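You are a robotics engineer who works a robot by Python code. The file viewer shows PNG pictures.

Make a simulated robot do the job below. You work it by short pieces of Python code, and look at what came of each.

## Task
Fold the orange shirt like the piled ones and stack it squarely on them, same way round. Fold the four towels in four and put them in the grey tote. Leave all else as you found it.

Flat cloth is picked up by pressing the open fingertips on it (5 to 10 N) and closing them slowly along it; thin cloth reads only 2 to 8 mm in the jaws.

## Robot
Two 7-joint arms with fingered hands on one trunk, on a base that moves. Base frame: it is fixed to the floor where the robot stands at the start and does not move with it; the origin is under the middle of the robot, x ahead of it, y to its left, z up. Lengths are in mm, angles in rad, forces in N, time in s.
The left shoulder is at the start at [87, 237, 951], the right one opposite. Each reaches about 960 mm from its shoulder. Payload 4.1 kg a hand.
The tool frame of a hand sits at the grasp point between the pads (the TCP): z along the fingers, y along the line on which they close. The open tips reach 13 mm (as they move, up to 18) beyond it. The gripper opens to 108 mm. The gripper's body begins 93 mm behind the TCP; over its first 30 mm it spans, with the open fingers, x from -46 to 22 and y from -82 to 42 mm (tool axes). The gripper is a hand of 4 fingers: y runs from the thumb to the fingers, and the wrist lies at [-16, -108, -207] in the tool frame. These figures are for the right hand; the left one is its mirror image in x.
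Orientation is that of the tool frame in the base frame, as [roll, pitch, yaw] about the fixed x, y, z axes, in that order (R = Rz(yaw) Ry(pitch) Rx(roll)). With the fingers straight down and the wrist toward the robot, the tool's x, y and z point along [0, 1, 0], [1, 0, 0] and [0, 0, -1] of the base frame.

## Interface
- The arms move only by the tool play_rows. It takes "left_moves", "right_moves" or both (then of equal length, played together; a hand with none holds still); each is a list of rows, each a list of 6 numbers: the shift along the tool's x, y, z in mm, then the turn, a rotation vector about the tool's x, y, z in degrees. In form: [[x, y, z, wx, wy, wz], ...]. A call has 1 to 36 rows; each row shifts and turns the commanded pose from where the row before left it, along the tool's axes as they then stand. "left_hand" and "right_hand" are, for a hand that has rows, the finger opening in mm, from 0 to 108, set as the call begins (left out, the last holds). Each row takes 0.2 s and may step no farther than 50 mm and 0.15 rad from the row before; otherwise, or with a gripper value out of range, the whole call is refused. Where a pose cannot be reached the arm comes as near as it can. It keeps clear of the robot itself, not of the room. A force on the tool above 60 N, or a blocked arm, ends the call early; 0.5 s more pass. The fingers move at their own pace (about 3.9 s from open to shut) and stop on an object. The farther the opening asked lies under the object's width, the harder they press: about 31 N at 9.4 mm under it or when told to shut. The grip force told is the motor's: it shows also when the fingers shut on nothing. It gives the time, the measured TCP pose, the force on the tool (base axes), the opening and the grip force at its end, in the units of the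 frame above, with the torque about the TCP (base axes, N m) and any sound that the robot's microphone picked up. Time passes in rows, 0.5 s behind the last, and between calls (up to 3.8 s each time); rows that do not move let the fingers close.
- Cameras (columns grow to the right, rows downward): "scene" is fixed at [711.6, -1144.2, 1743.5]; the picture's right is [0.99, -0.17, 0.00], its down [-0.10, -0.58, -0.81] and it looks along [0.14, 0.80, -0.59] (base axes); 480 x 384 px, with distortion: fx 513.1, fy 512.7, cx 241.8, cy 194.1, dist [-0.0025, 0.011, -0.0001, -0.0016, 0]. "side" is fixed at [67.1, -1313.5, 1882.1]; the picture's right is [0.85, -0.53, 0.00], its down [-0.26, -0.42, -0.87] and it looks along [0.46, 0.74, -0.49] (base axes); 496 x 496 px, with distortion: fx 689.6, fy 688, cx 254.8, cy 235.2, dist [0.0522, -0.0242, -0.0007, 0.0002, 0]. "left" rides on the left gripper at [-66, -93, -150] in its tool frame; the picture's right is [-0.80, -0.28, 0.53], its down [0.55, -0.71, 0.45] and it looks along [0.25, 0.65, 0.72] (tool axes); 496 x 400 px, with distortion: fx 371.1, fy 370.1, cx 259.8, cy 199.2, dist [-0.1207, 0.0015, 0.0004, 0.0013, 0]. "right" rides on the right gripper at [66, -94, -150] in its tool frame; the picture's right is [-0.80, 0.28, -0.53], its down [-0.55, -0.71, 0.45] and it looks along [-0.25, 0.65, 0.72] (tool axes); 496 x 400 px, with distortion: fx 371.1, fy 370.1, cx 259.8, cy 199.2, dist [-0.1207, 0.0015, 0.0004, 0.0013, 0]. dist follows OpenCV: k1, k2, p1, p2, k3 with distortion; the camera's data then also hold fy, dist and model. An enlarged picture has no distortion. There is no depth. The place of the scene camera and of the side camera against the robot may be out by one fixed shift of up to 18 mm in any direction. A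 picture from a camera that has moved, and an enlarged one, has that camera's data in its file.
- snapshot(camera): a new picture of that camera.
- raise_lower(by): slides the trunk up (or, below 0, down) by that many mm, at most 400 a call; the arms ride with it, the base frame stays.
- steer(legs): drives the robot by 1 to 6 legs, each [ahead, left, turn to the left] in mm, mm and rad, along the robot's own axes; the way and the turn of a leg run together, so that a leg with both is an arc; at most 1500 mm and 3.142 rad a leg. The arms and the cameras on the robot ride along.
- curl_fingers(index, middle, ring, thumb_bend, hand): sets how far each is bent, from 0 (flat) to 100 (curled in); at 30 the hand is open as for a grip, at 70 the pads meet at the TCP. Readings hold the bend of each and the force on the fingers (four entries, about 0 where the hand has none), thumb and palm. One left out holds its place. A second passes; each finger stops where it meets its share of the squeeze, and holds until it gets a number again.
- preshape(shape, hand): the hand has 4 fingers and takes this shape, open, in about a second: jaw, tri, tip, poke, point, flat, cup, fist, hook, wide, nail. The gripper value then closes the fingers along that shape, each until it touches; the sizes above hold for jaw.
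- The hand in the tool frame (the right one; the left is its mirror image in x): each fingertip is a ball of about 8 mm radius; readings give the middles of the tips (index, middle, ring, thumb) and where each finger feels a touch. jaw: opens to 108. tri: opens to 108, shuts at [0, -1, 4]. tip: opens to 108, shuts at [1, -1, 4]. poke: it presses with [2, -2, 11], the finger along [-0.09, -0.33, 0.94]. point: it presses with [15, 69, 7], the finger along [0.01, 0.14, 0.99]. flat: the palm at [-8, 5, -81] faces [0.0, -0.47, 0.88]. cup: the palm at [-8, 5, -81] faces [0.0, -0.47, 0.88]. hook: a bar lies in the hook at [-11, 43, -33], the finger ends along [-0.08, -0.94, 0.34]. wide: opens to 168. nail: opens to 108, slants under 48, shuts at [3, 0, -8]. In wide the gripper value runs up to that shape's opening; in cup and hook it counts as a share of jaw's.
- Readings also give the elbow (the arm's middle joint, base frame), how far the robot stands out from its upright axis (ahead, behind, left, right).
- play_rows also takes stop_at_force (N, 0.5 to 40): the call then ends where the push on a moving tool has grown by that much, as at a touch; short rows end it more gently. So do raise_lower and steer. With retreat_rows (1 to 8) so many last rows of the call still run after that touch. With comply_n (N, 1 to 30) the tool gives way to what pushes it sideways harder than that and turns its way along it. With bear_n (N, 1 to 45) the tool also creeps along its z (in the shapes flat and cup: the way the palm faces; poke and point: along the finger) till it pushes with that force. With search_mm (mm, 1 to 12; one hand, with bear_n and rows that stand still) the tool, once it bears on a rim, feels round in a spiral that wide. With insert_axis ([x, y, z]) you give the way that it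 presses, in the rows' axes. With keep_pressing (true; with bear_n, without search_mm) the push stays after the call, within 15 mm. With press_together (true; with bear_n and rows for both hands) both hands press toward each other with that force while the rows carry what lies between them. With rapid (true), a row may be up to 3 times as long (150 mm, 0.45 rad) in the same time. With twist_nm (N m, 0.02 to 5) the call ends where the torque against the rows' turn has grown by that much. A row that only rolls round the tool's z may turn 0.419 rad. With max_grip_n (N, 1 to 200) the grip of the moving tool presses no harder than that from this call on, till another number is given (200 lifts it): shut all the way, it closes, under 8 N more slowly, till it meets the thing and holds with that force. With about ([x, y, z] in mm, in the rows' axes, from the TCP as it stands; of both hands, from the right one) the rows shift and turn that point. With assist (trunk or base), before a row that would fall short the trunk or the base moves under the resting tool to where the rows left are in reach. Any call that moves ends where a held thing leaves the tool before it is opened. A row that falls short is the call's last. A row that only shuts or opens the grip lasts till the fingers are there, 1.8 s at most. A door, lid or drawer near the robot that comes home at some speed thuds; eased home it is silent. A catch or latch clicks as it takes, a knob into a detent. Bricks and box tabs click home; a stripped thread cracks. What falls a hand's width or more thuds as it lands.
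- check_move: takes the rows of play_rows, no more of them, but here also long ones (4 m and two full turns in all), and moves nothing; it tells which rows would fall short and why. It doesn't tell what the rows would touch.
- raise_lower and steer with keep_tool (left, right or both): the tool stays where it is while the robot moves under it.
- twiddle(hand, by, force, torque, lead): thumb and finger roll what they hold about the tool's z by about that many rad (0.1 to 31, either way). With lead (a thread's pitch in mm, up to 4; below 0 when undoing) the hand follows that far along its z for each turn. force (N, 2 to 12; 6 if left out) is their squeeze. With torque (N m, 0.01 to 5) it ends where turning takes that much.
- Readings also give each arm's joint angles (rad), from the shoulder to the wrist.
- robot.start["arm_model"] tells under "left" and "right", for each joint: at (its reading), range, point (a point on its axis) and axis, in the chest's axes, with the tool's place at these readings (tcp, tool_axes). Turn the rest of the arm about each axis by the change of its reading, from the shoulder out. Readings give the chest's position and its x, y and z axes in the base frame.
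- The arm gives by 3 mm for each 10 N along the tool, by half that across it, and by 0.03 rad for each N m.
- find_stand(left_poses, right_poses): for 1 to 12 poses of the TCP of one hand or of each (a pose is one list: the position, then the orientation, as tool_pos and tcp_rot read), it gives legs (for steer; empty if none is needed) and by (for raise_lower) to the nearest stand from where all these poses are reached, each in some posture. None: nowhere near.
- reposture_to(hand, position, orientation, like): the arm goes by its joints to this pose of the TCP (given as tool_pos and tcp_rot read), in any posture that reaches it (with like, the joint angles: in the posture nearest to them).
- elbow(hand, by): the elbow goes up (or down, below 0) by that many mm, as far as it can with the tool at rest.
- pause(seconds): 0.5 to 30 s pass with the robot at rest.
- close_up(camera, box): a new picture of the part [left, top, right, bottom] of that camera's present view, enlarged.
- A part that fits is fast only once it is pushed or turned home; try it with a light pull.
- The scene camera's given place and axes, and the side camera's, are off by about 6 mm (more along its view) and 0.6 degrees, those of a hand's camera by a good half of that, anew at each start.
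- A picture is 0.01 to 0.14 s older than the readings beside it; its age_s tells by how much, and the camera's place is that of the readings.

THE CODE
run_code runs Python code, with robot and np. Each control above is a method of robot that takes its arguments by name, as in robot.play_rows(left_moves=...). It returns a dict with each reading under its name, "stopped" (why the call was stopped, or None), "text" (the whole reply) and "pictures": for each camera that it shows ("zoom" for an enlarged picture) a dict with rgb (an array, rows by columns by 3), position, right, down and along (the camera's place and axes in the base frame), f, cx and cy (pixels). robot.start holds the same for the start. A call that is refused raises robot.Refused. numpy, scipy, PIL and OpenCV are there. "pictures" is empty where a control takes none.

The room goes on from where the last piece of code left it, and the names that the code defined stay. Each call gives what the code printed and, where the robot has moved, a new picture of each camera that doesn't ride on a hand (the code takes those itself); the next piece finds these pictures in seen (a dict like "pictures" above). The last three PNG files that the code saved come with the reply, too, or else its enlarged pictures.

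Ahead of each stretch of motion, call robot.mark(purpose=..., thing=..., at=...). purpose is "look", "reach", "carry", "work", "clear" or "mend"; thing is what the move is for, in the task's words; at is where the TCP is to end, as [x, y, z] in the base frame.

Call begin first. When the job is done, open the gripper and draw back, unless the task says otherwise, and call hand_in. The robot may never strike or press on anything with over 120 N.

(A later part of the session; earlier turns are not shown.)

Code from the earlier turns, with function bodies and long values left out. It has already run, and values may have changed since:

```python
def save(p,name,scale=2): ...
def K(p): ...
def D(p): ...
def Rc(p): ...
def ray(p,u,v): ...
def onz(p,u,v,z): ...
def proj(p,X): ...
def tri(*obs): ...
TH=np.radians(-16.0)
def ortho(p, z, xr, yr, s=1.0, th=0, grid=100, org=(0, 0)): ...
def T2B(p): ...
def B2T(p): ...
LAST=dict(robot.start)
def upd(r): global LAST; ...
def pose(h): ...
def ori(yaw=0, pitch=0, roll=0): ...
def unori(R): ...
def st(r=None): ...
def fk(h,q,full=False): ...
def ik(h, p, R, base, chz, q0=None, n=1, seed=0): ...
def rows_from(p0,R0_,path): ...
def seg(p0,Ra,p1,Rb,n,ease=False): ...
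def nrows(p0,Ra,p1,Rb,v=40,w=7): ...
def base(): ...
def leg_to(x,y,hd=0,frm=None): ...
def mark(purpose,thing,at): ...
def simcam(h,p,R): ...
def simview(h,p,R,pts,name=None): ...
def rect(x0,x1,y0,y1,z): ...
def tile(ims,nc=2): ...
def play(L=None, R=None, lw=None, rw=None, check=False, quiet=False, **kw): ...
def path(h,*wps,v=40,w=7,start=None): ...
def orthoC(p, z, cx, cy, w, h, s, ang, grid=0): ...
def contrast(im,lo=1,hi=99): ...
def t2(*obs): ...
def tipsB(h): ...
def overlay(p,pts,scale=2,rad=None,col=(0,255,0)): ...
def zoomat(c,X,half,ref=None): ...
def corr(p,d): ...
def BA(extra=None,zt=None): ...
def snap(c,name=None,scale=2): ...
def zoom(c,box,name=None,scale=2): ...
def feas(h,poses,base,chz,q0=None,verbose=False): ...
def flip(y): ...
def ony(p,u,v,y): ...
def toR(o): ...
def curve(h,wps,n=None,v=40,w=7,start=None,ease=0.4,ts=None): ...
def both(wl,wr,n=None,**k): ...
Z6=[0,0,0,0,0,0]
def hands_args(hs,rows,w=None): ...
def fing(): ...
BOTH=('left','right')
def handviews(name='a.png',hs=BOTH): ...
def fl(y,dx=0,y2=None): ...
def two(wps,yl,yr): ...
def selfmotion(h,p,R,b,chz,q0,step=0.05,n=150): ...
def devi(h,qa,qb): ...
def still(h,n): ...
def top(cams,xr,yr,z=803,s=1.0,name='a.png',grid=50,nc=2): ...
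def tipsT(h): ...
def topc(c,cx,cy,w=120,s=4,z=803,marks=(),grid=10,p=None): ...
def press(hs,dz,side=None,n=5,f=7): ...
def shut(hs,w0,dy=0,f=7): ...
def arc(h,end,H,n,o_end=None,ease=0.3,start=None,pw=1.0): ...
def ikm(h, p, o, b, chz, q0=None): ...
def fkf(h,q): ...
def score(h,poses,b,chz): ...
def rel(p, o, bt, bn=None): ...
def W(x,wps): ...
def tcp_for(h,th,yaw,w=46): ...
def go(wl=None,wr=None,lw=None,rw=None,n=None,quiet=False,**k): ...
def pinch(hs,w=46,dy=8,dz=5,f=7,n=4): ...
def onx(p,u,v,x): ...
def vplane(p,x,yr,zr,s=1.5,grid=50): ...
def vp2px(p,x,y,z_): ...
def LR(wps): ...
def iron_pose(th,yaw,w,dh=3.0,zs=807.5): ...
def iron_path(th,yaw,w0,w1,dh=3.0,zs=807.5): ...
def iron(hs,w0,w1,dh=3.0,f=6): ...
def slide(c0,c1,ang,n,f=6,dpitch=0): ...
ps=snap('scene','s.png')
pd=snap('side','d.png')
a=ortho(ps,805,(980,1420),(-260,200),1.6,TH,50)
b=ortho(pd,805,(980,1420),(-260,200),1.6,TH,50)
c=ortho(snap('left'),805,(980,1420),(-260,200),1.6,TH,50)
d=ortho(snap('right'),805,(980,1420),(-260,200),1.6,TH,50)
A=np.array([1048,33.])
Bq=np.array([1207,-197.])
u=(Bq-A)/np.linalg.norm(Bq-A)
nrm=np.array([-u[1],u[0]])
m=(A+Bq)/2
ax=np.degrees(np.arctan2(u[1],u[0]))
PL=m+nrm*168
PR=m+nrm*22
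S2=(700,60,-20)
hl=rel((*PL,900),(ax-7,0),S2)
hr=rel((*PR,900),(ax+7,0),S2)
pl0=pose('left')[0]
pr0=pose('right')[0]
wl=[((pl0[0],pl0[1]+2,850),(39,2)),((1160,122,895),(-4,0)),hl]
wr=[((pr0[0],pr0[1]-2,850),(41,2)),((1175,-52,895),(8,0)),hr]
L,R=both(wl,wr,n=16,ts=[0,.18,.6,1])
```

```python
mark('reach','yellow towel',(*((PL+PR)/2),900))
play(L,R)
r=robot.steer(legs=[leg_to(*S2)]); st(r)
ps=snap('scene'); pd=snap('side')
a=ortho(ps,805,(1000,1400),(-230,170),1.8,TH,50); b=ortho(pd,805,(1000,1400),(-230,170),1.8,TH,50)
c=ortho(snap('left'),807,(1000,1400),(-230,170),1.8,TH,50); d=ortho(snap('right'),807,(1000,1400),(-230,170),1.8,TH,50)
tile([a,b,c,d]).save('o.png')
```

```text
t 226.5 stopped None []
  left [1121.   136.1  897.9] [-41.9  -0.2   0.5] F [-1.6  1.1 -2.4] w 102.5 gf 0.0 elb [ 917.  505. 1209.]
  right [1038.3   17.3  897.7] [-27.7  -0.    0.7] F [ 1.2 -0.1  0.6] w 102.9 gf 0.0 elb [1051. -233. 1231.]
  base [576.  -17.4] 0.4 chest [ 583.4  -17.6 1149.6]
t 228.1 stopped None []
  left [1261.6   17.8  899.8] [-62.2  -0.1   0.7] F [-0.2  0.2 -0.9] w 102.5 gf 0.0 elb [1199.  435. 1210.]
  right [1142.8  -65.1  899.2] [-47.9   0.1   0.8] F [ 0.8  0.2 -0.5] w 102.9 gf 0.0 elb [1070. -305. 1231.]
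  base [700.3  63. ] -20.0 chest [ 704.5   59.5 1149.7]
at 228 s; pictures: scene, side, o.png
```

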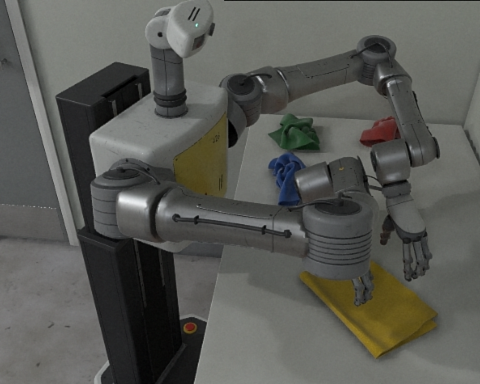

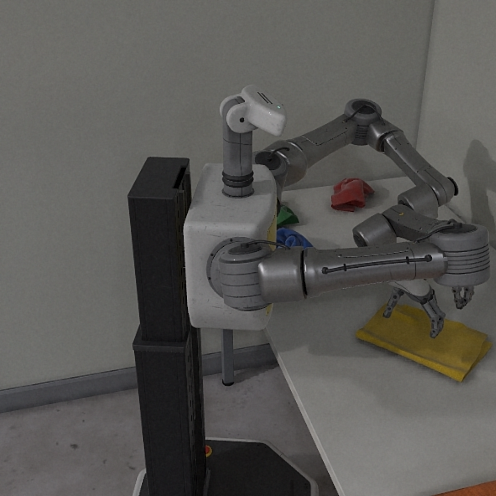

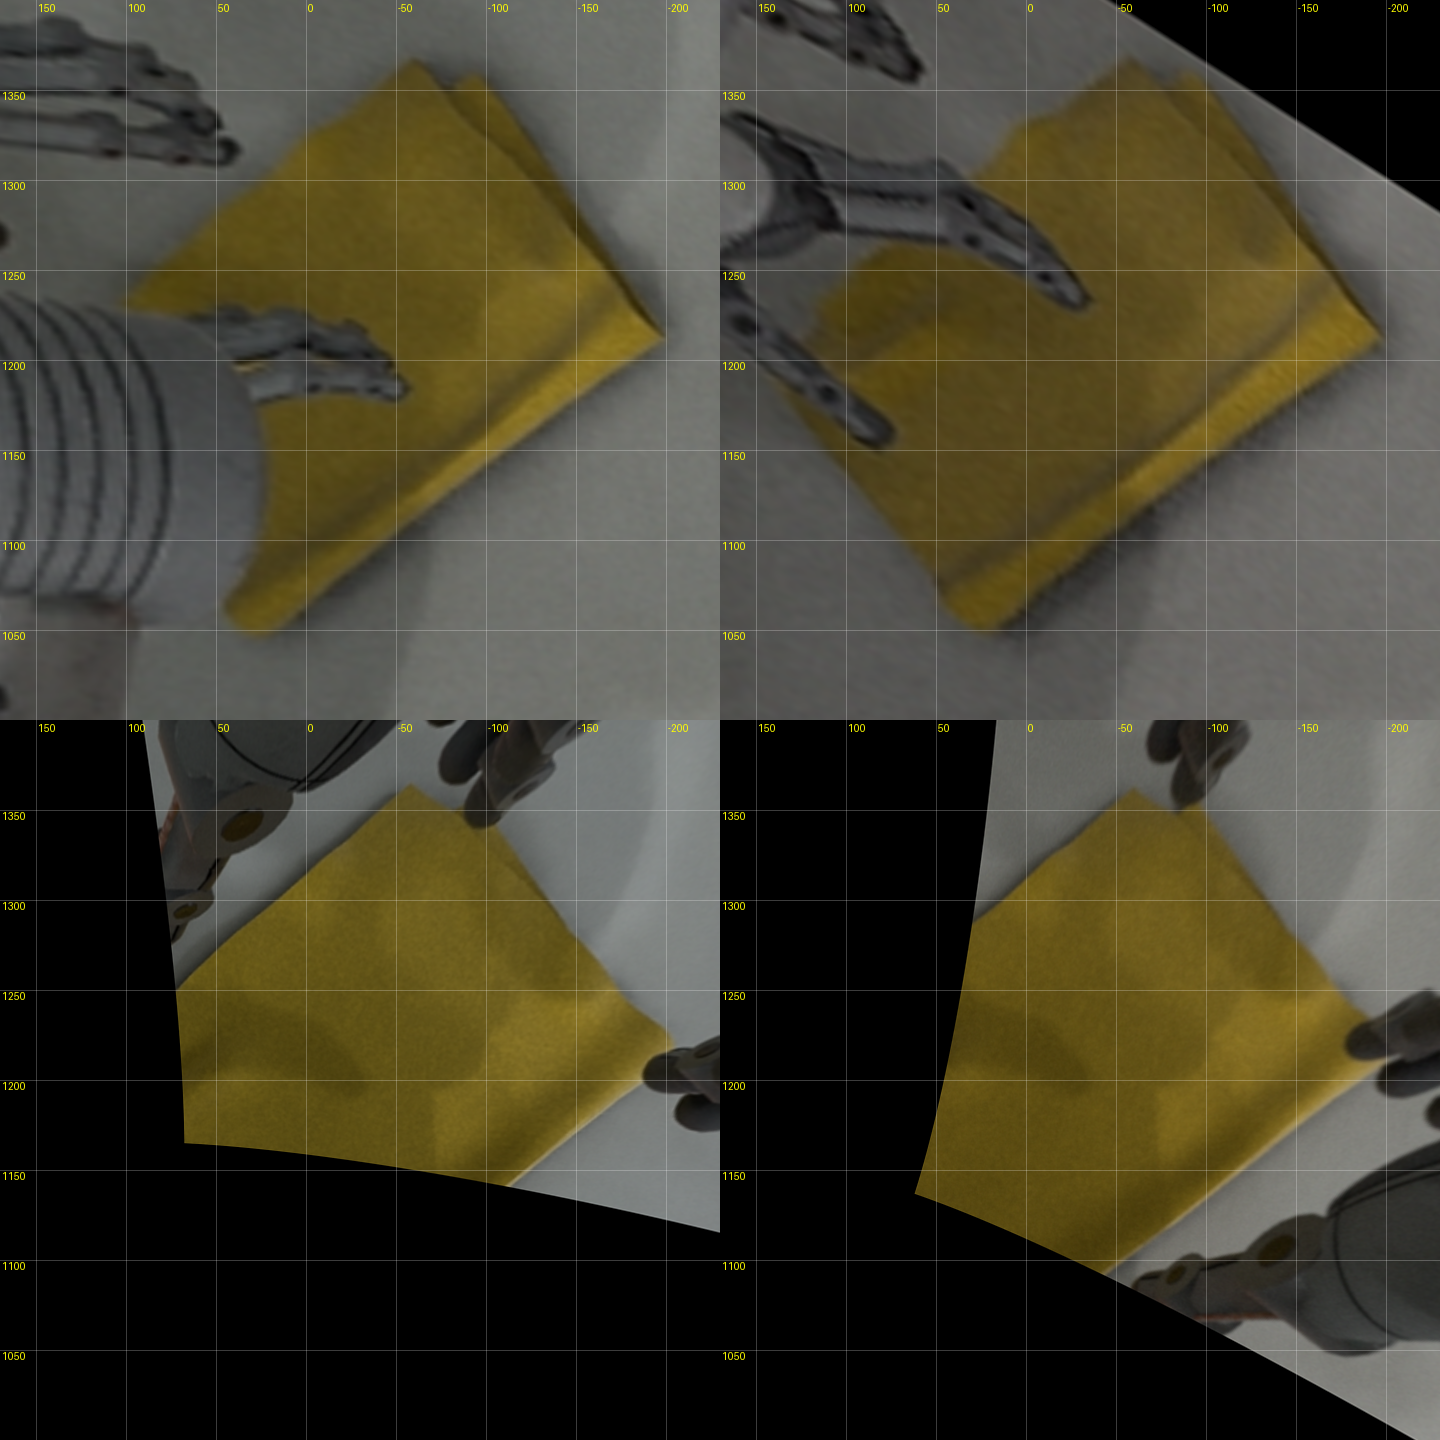

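```python
def shut(hs,w0,dy=0,f=7,g=None):
    n=int(np.ceil(w0/5.5)); a={}
    for h in hs:
        d=dy[h] if isinstance(dy,dict) else dy
        a[h+'_moves']=[[0,d/n,0,0,0,0]]*n+[Z6]; a[h+'_hand']=0
    if g: a['max_grip_n']=g
    r=robot.play_rows(**a,bear_n=f); st(r); return r
ax=-51; PL=np.array([1259,22.]); PR=np.array([1147,-70.])
mark('reach','yellow towel',(*((PL+PR)/2),819))
go([((*PL,826),(ax-6,0))],[((*PR,826),(ax+6,0))],lw=52,rw=52,n=9)
press(BOTH,6,n=4); fing()
handviews('a.png')
```

```text
t 230.9 stopped None []
  left [1260.4   22.6  825.1] [-57.1  -0.2  -0.1] F [-0.   0.8 -1.6] w 52.2 gf 0.0 elb [1206.  429. 1163.]
  right [1149.1  -70.5  824.4] [-44.9  -0.2  -0.1] F [-0.4 -0.4  0.8] w 52.2 gf 0.1 elb [1076. -301. 1185.]
  base [700.2  62.9] -19.9 chest [ 706.3   59.5 1149.6]
t 232.7 stopped None []
  left [1260.6   22.   817.8] [-57.1  -0.    0. ] F [-0.6  0.9  6.5] w 52.2 gf 0.0 elb [1207.  427. 1158.]
  right [1149.2  -70.7  819.2] [-44.8  -0.2  -0.1] F [-0.9 -1.   7.6] w 50.7 gf 0.1 elb [1076. -301. 1181.]
  base [700.2  62.9] -19.9 chest [ 704.9   59.8 1149.7]
  left ff [0.0, 0.0, 0.0, 0.0, 0.1, 0.1] tips [[-8.7, 33.0, 4.1], [8.8, 33.5, 4.0], [25.9, 33.6, 1.2], [3.3, -34.2, 3.4]]
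  right ff [0.1, 0.0, 0.0, 0.0, 0.0, 0.0] tips [[8.3, 33.1, 4.3], [-10.3, 33.1, 3.4], [-26.9, 32.3, 0.6], [-3.6, -33.4, 3.4]]
at 233 s; pictures: scene, side, a.png
```

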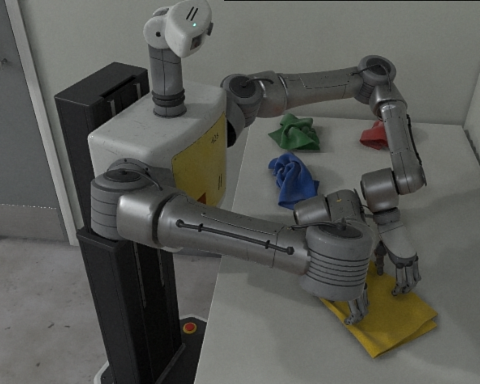

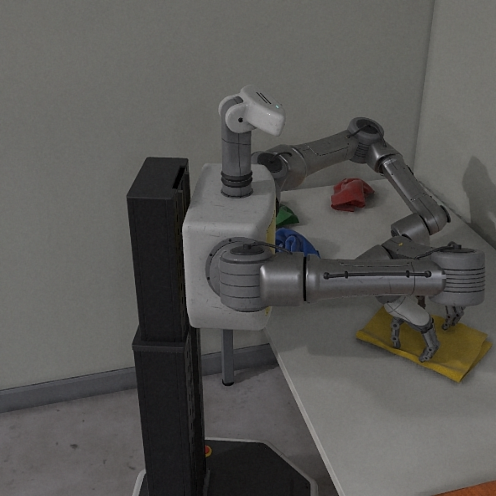

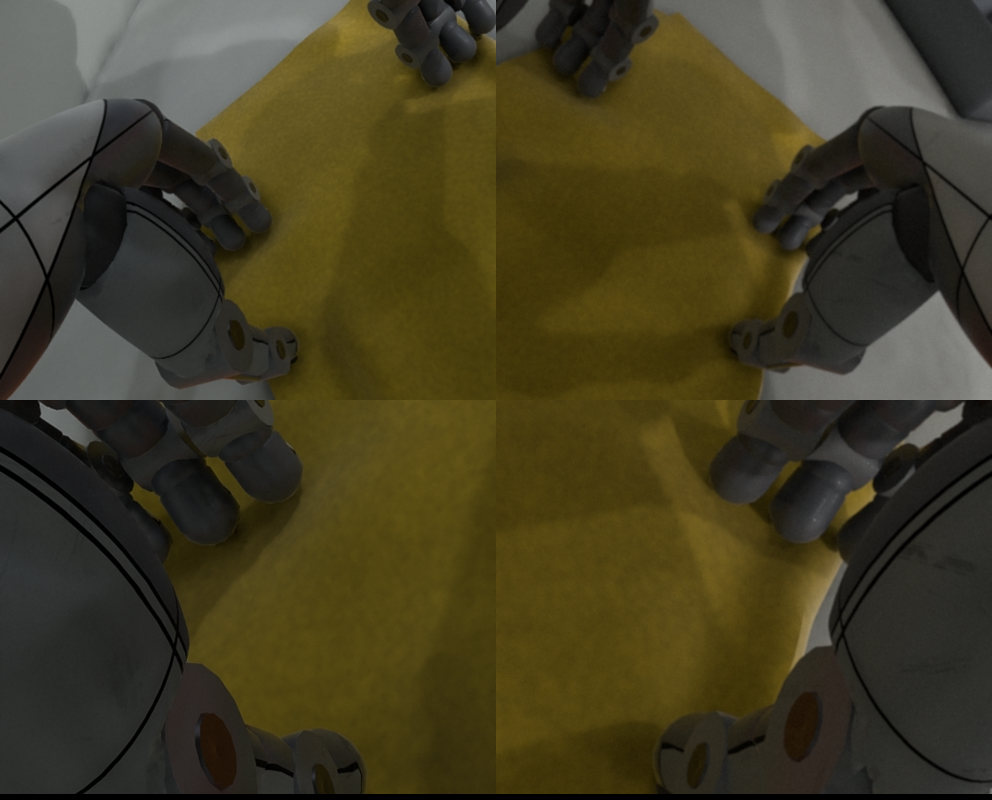

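```python
mark('work','yellow towel',(*((PL+PR)/2),819))
shut(BOTH,52,0,g=16); fing()
handviews('a.png')
ps=zoom('scene',[290,240,460,376],'s.png')
```

```text
t 238.0 stopped None []
  left [1260.3   21.7  818.3] [-57.1  -0.2  -0.1] F [-1.9  1.   8.1] w 0.4 gf 16.1 elb [1207.  426. 1158.]
  right [1148.6  -70.   819.4] [-44.9  -0.2  -0.1] F [-0.1  0.1  7.2] w 0.0 gf 16.1 elb [1076. -300. 1181.]
  base [700.2  62.9] -19.9 chest [ 704.7   60.  1149.7]
  left ff [0.1, 0.0, 0.0, 0.1, 0.0, 0.0] tips [[-9.0, 4.7, 4.2], [9.7, 5.5, 4.0], [27.1, 0.5, 0.6], [-0.1, -14.7, 3.0]]
  right ff [0.0, 0.1, 0.1, 0.0, 0.0, 0.0] tips [[10.1, 5.7, 4.4], [-9.0, 8.1, 4.7], [-26.8, 0.0, 1.1], [0.0, -15.5, 4.5]]
at 238 s; pictures: scene, side, a.png, s.png
```

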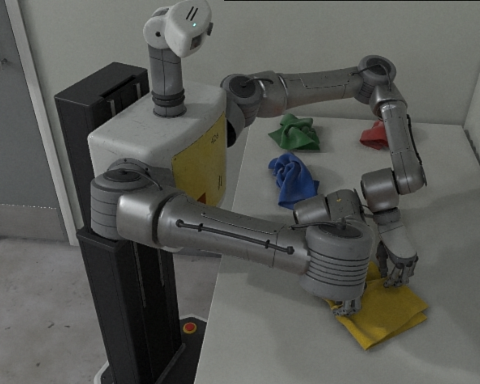

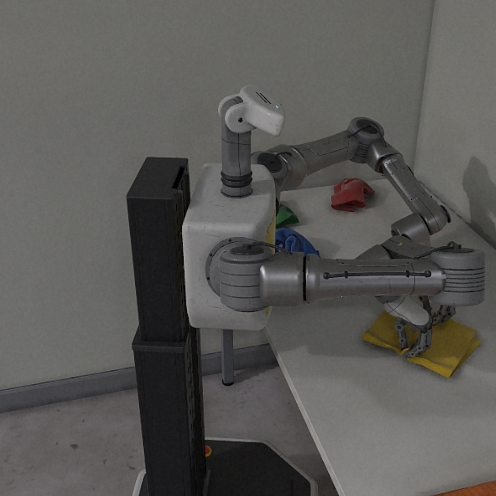

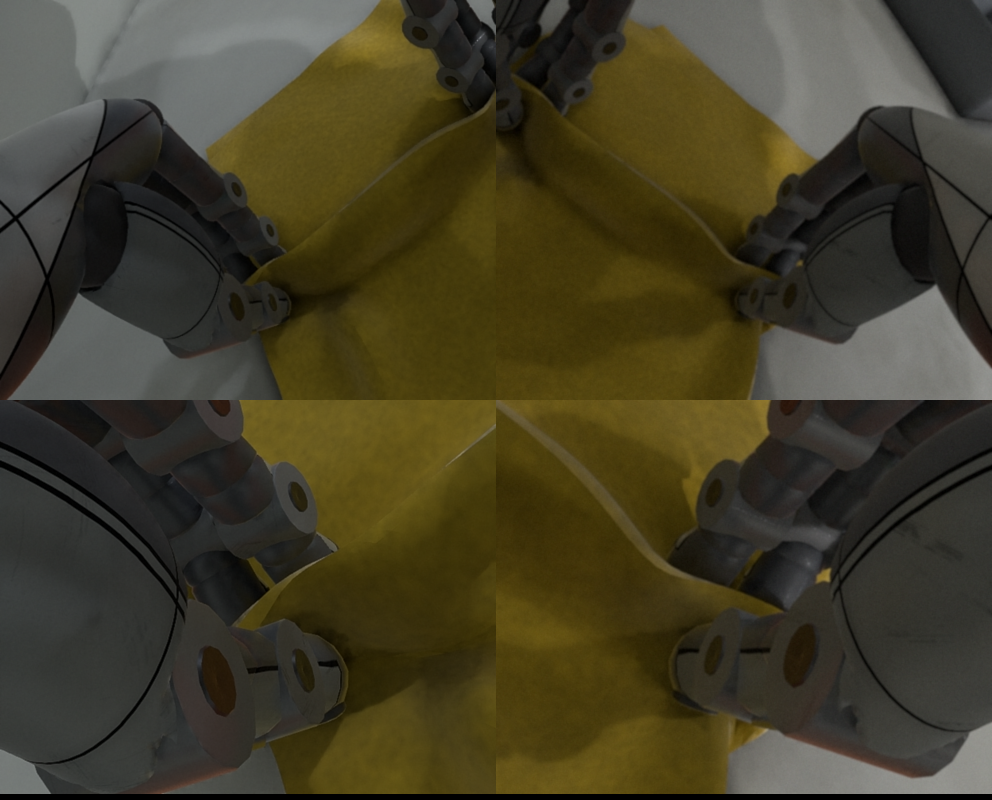

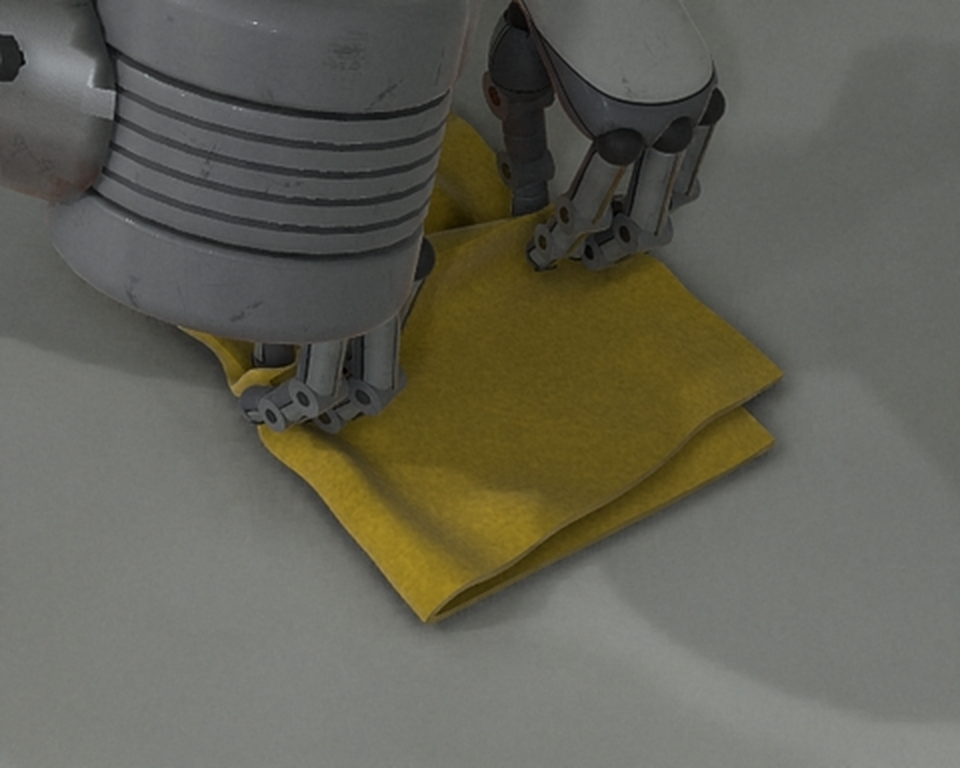

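```python
mark('carry','yellow towel',(*((PL+PR)/2),915))
go([((*(PL+[1,1]),915),(ax-6,0))],[((*(PR-[1,1]),915),(ax+6,0))],n=7)
handviews('a.png')
ps=zoom('scene',[290,220,460,356],'s.png'); pd=zoom('side',[340,250,496,406],'d.png')
```

```text
t 239.9 stopped None []
  left [1259.3   24.2  912. ] [-56.6  -0.1  -0.2] F [-3.6 -1.7 -1.8] w 0.0 gf 16.0 elb [1195.  443. 1212.]
  right [1146.   -71.7  912.7] [-44.9  -0.2  -0.1] F [ 2.5  2.1 -0.2] w 0.0 gf 15.8 elb [1064. -315. 1248.]
  base [700.2  62.9] -19.9 chest [ 706.1   59.4 1149.6]
at 240 s; pictures: scene, side, a.png, s.png, d.png
```

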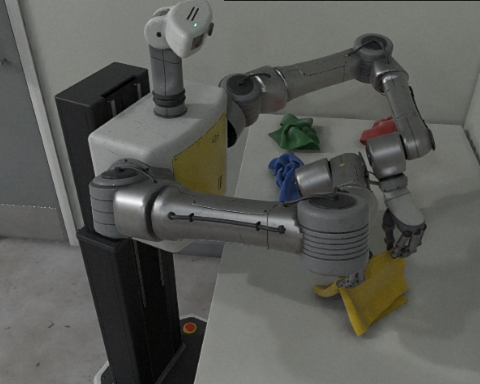

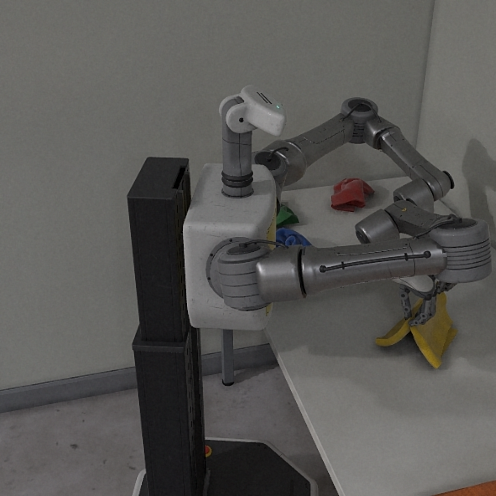

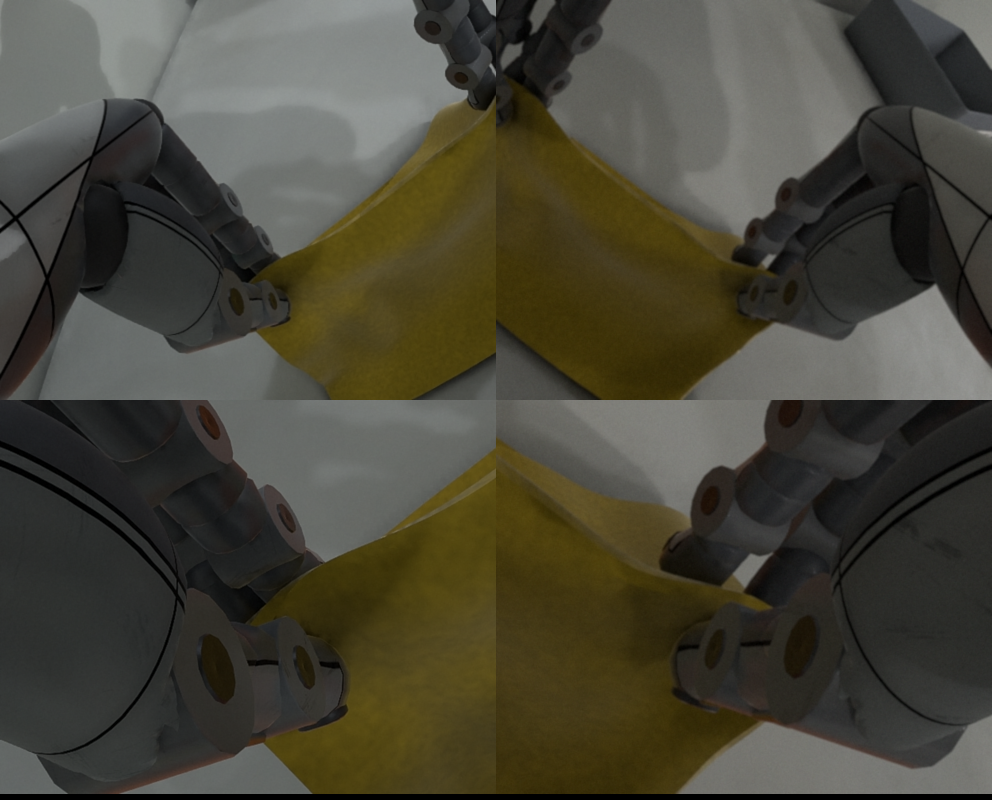

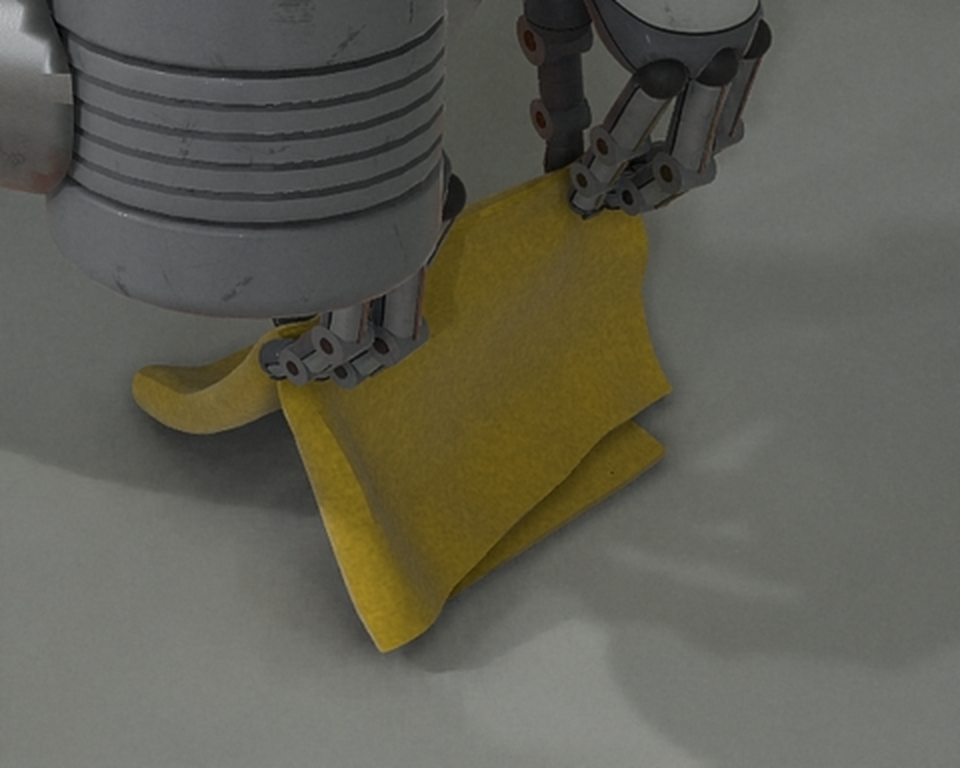

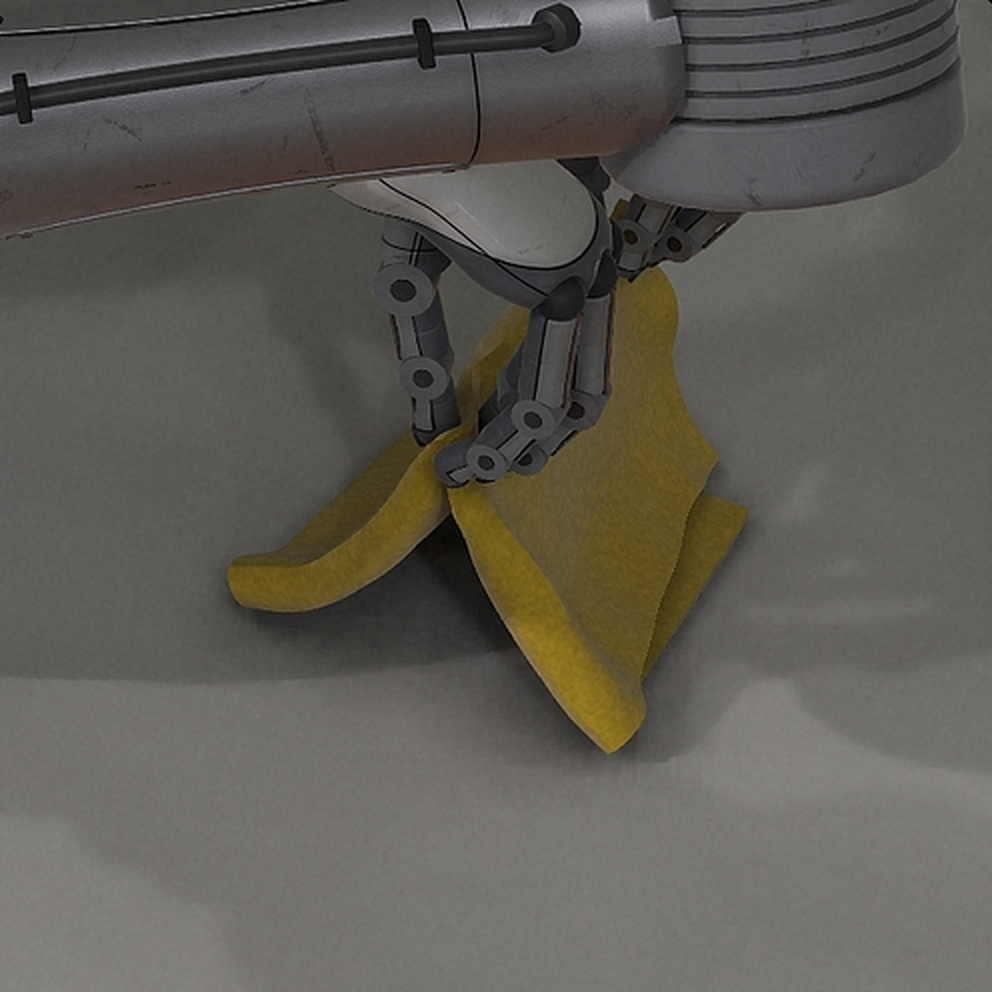

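```python
for S in[(760,-500,-10),(790,-500,-10),(790,-500,-15),(790,-490,-20),(810,-490,-15)]:
  for yw in(6,):
    sl=score('left',[((1335,-630,1070),(-yw,0)),((1335,-630,940),(-yw,0)),((1420,-630,890),(-yw,0)),((1480,-630,835),(-yw,0)),((1495,-630,960),(-yw,0))],S,1148)
    sr=score('right',[((1335,-777,1070),(yw,0)),((1335,-777,940),(yw,0)),((1420,-777,890),(yw,0)),((1480,-777,835),(yw,0)),((1495,-777,960),(yw,0))],S,1148)
    print(S,sl,sr)
print(LAST['left_joint_angles'] if 'left_joint_angles' in LAST else [k for k in LAST])
```

```text
(760, -500, -10) [0.38, 0.43, 0.57, 0.52, 0.53] [0.54, 0.62, 0.47, 0.38, 0.31]
(790, -500, -10) [0.42, 0.43, 0.56, 0.48, 0.49] [0.58, 0.54, 0.53, 0.43, 0.37]
(790, -500, -15) [0.34, 0.42, 0.49, 0.45, 0.46] [0.55, 0.61, 0.48, 0.39, 0.33]
(790, -490, -20) [0.34, 0.42, 0.47, 0.45, 0.45] [0.5, 0.56, 0.44, 0.35, 0.27]
(810, -490, -15) [0.36, 0.42, 0.51, 0.48, 0.45] [0.57, 0.55, 0.5, 0.42, 0.36]
['stopped', 'text', 'time', 'left_tool_pos', 'left_tcp_rot', 'left_contact_force', 'left_ft_torque', 'left_gripper_width', 'left_finger_force', 'left_shape', 'left_bend', 'left_finger forces', 'left_fingertips', 'left_joint angles', 'left_elbow', 'right_tool_pos', 'right_tcp_rot', 'right_contact_force', 'right_ft_torque', 'right_gripper_width', 'right_finger_force', 'right_shape', 'right_bend', 'right_finger forces', 'right_fingertips', 'right_joint angles', 'right_elbow', 'trunk travel left (down, up)', 'robot x, y, heading', 'stands out', 'chest position', 'chest axes', 'pictures', 'arm_model', "right joints allow a turn about the tool's z of", "left joints allow a turn about the tool's z of", 'left_mean force', 'right_mean force', 'left hand out of reach, approached as far as the arm can', 'right hand out of reach, approached as far as the arm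 can']
at 240 s; pictures: none, as the robot has not moved
```

```python
def pair(c,z,yaw,sep,toe=6,pitch=0):
    lat=np.array([-np.sin(np.radians(yaw)),np.cos(np.radians(yaw))]); c=np.array(c,float)
    return ((*(c+lat*sep/2),z),(yaw-toe,pitch)),((*(c-lat*sep/2),z),(yaw+toe,pitch))
ST=(780,-500,-10); SEP=147
a,b=pair((1340,-705),1068,0,SEP)
hl=rel(*a,ST); hr=rel(*b,ST); print(hl[0],unori(hl[1]),hr[0],unori(hr[1]))
c0=(pose('left')[0]+pose('right')[0])[:2]/2; c1=(hl[0]+hr[0])[:2]/2
m1=pair(c0*.85+c1*.15,975,-47,SEP); m2=pair(c0*.45+c1*.55,1040,-30,SEP)
mark('carry','yellow towel',(1340,-705,1068))
go([m1[0],m2[0],hl],[m1[1],m2[1],hr],n=12)
r=robot.steer(legs=[leg_to(*ST)]); st(r)
handviews('a.png'); ps=snap('scene','s.png')
```

```text
[1229.13314173 -163.11509508 1068.        ] [-15.9  -0.    0. ] [1203.79776114 -307.91536611 1068.        ] [-3.9 -0.   0. ]
t 243.7 stopped None []
  left [1229.  -163.9 1067.5] [-16.    0.3   0. ] F [ 0.3 -1.4  0.5] w 0.0 gf 15.8 elb [1221.  200. 1314.]
  right [1201.4 -308.2 1068.5] [-4.   0.5  0.1] F [-0.7  0.9 -0.5] w 0.0 gf 16.4 elb [ 836. -531. 1294.]
  base [700.2  62.9] -19.9 chest [ 705.6   56.8 1150.1]
t 247.9 stopped None []
  left [1340.9 -626.1 1067.6] [-6.1  0.3 -0. ] F [-0.2 -0.4  0.2] w 0.0 gf 16.0 elb [1270. -269. 1314.]
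  right [1338.8 -772.6 1068.7] [5.8 0.4 0. ] F [-2.7  1.5 -0.6] w 0.0 gf 16.0 elb [ 1018. -1055.  1294.]
  base [ 782.9 -496. ] -10.0 chest [ 787.4 -499.1 1150.1]
at 248 s; pictures: scene, side, a.png, s.png
```

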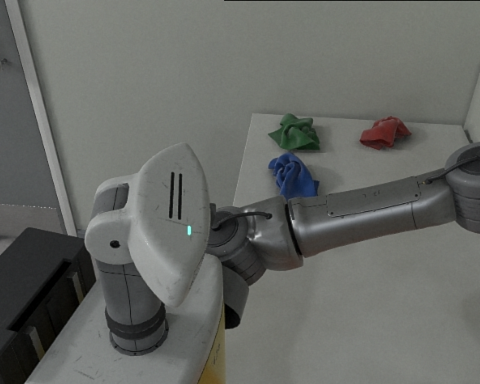

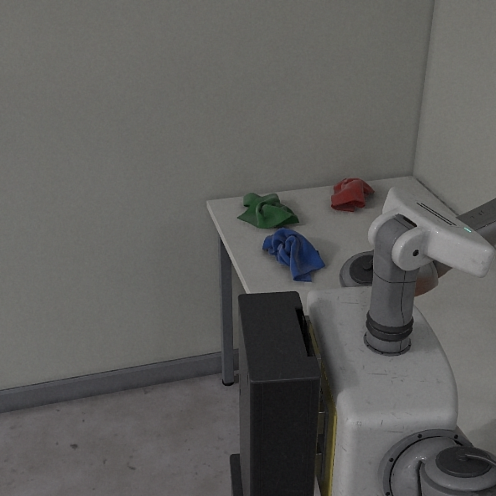

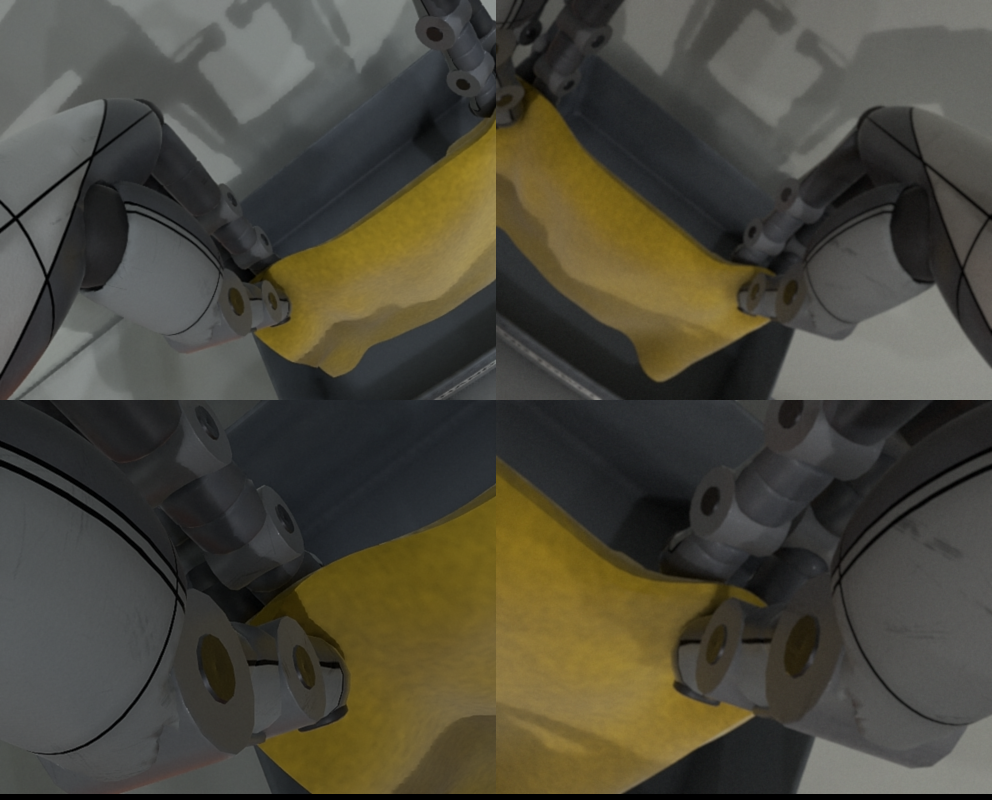

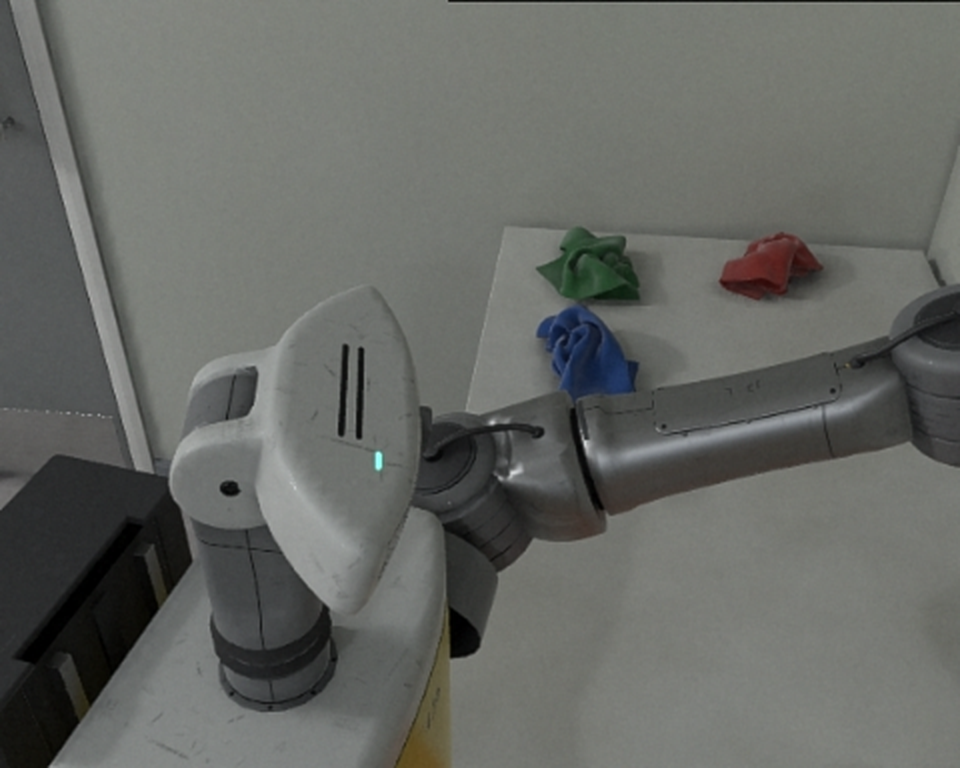

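```python
pl=snap('left','l.png'); pr=snap('right','r.png')
a=ortho(pl,905,(1230,1620),(-950,-490),1.5,TH,50); b=ortho(pr,905,(1230,1620),(-950,-490),1.5,TH,50)
tile([a,b]).save('o.png')
```

```text
at 248 s; pictures: l.png, r.png, o.png
```

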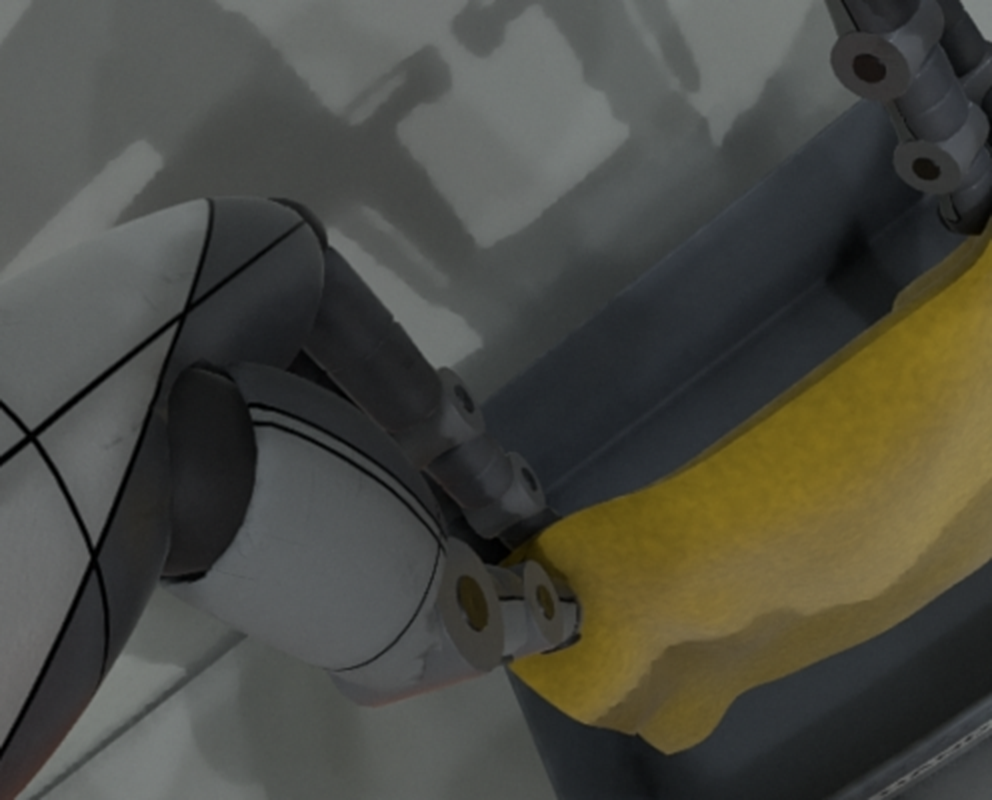

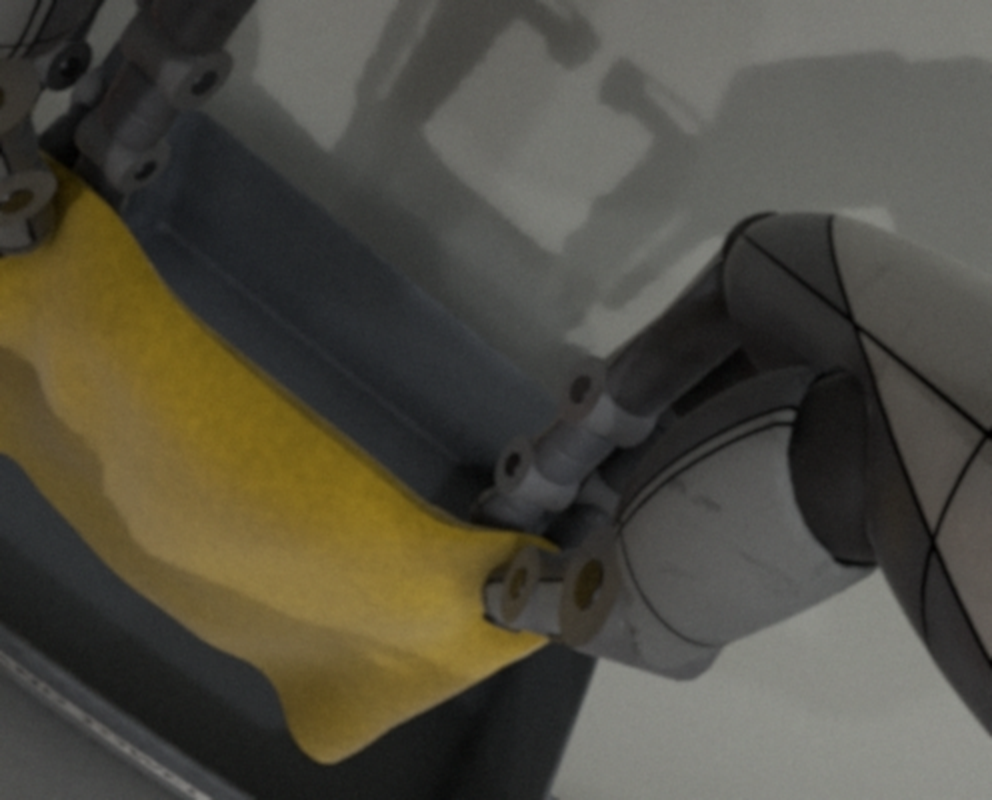

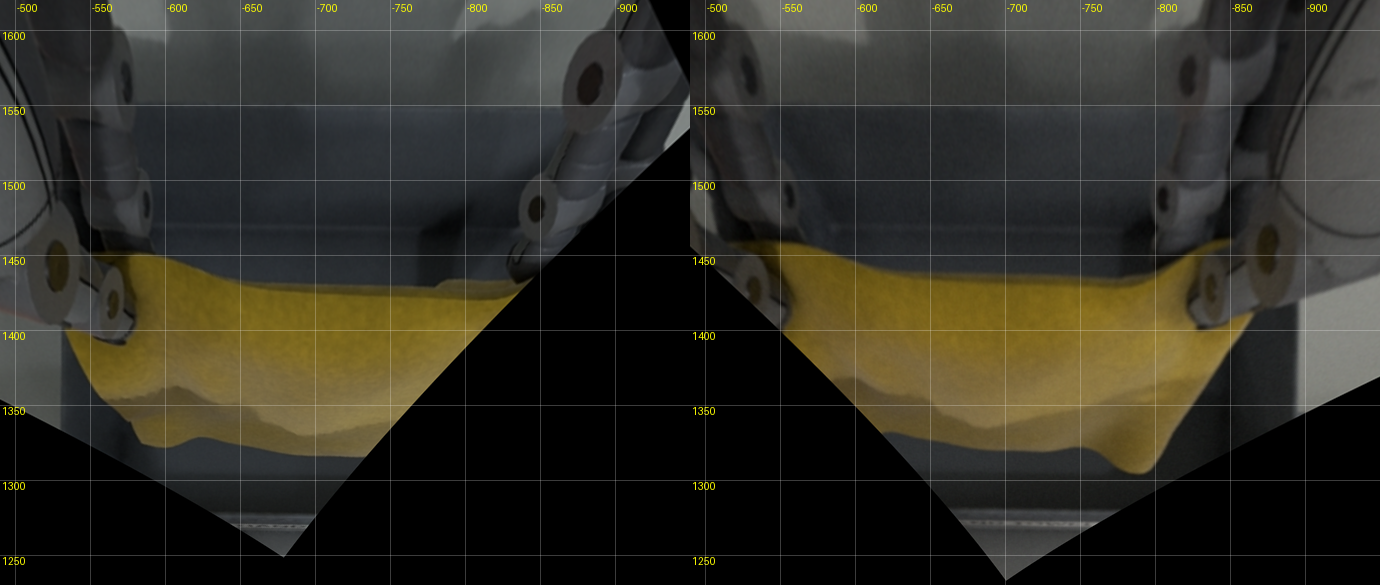

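```python
def layin(dz=0,yc=-705,x0=1333,x1=1486,n=22,sep=147,zend=836):
    W=[(x0+2,1000),(x0,940),(x0+14,921),(x0+65,916),(x1-45,898),(x1-16,868),(x1,zend)]
    P=[pair((x,yc),z+dz,0,sep) for x,z in W]
    return go([p[0] for p in P],[p[1] for p in P],n=n,ease=.3)
mark('carry','yellow towel',(1486,-705,836))
layin()
handviews('a.png')
pl=snap('left'); pr=snap('right')
tile([ortho(p,815,(1280,1580),(-900,-530),1.8,TH,50) for p in(pl,pr)]).save('o.png')
```

```text
t 252.9 stopped None []
  left [1486.1 -631.1  836.5] [-6.1 -0.   0. ] F [ 0.5 -0.8  2.8] w 0.0 gf 16.0 elb [1297. -301. 1165.]
  right [1486.4 -777.9  836.5] [5.8 0.1 0.1] F [-0.6  2.3  2.2] w 0.0 gf 16.3 elb [1125. -992. 1157.]
  base [ 782.9 -496. ] -10.0 chest [ 788.2 -499.  1150.5]
at 253 s; pictures: scene, side, a.png, o.png
```

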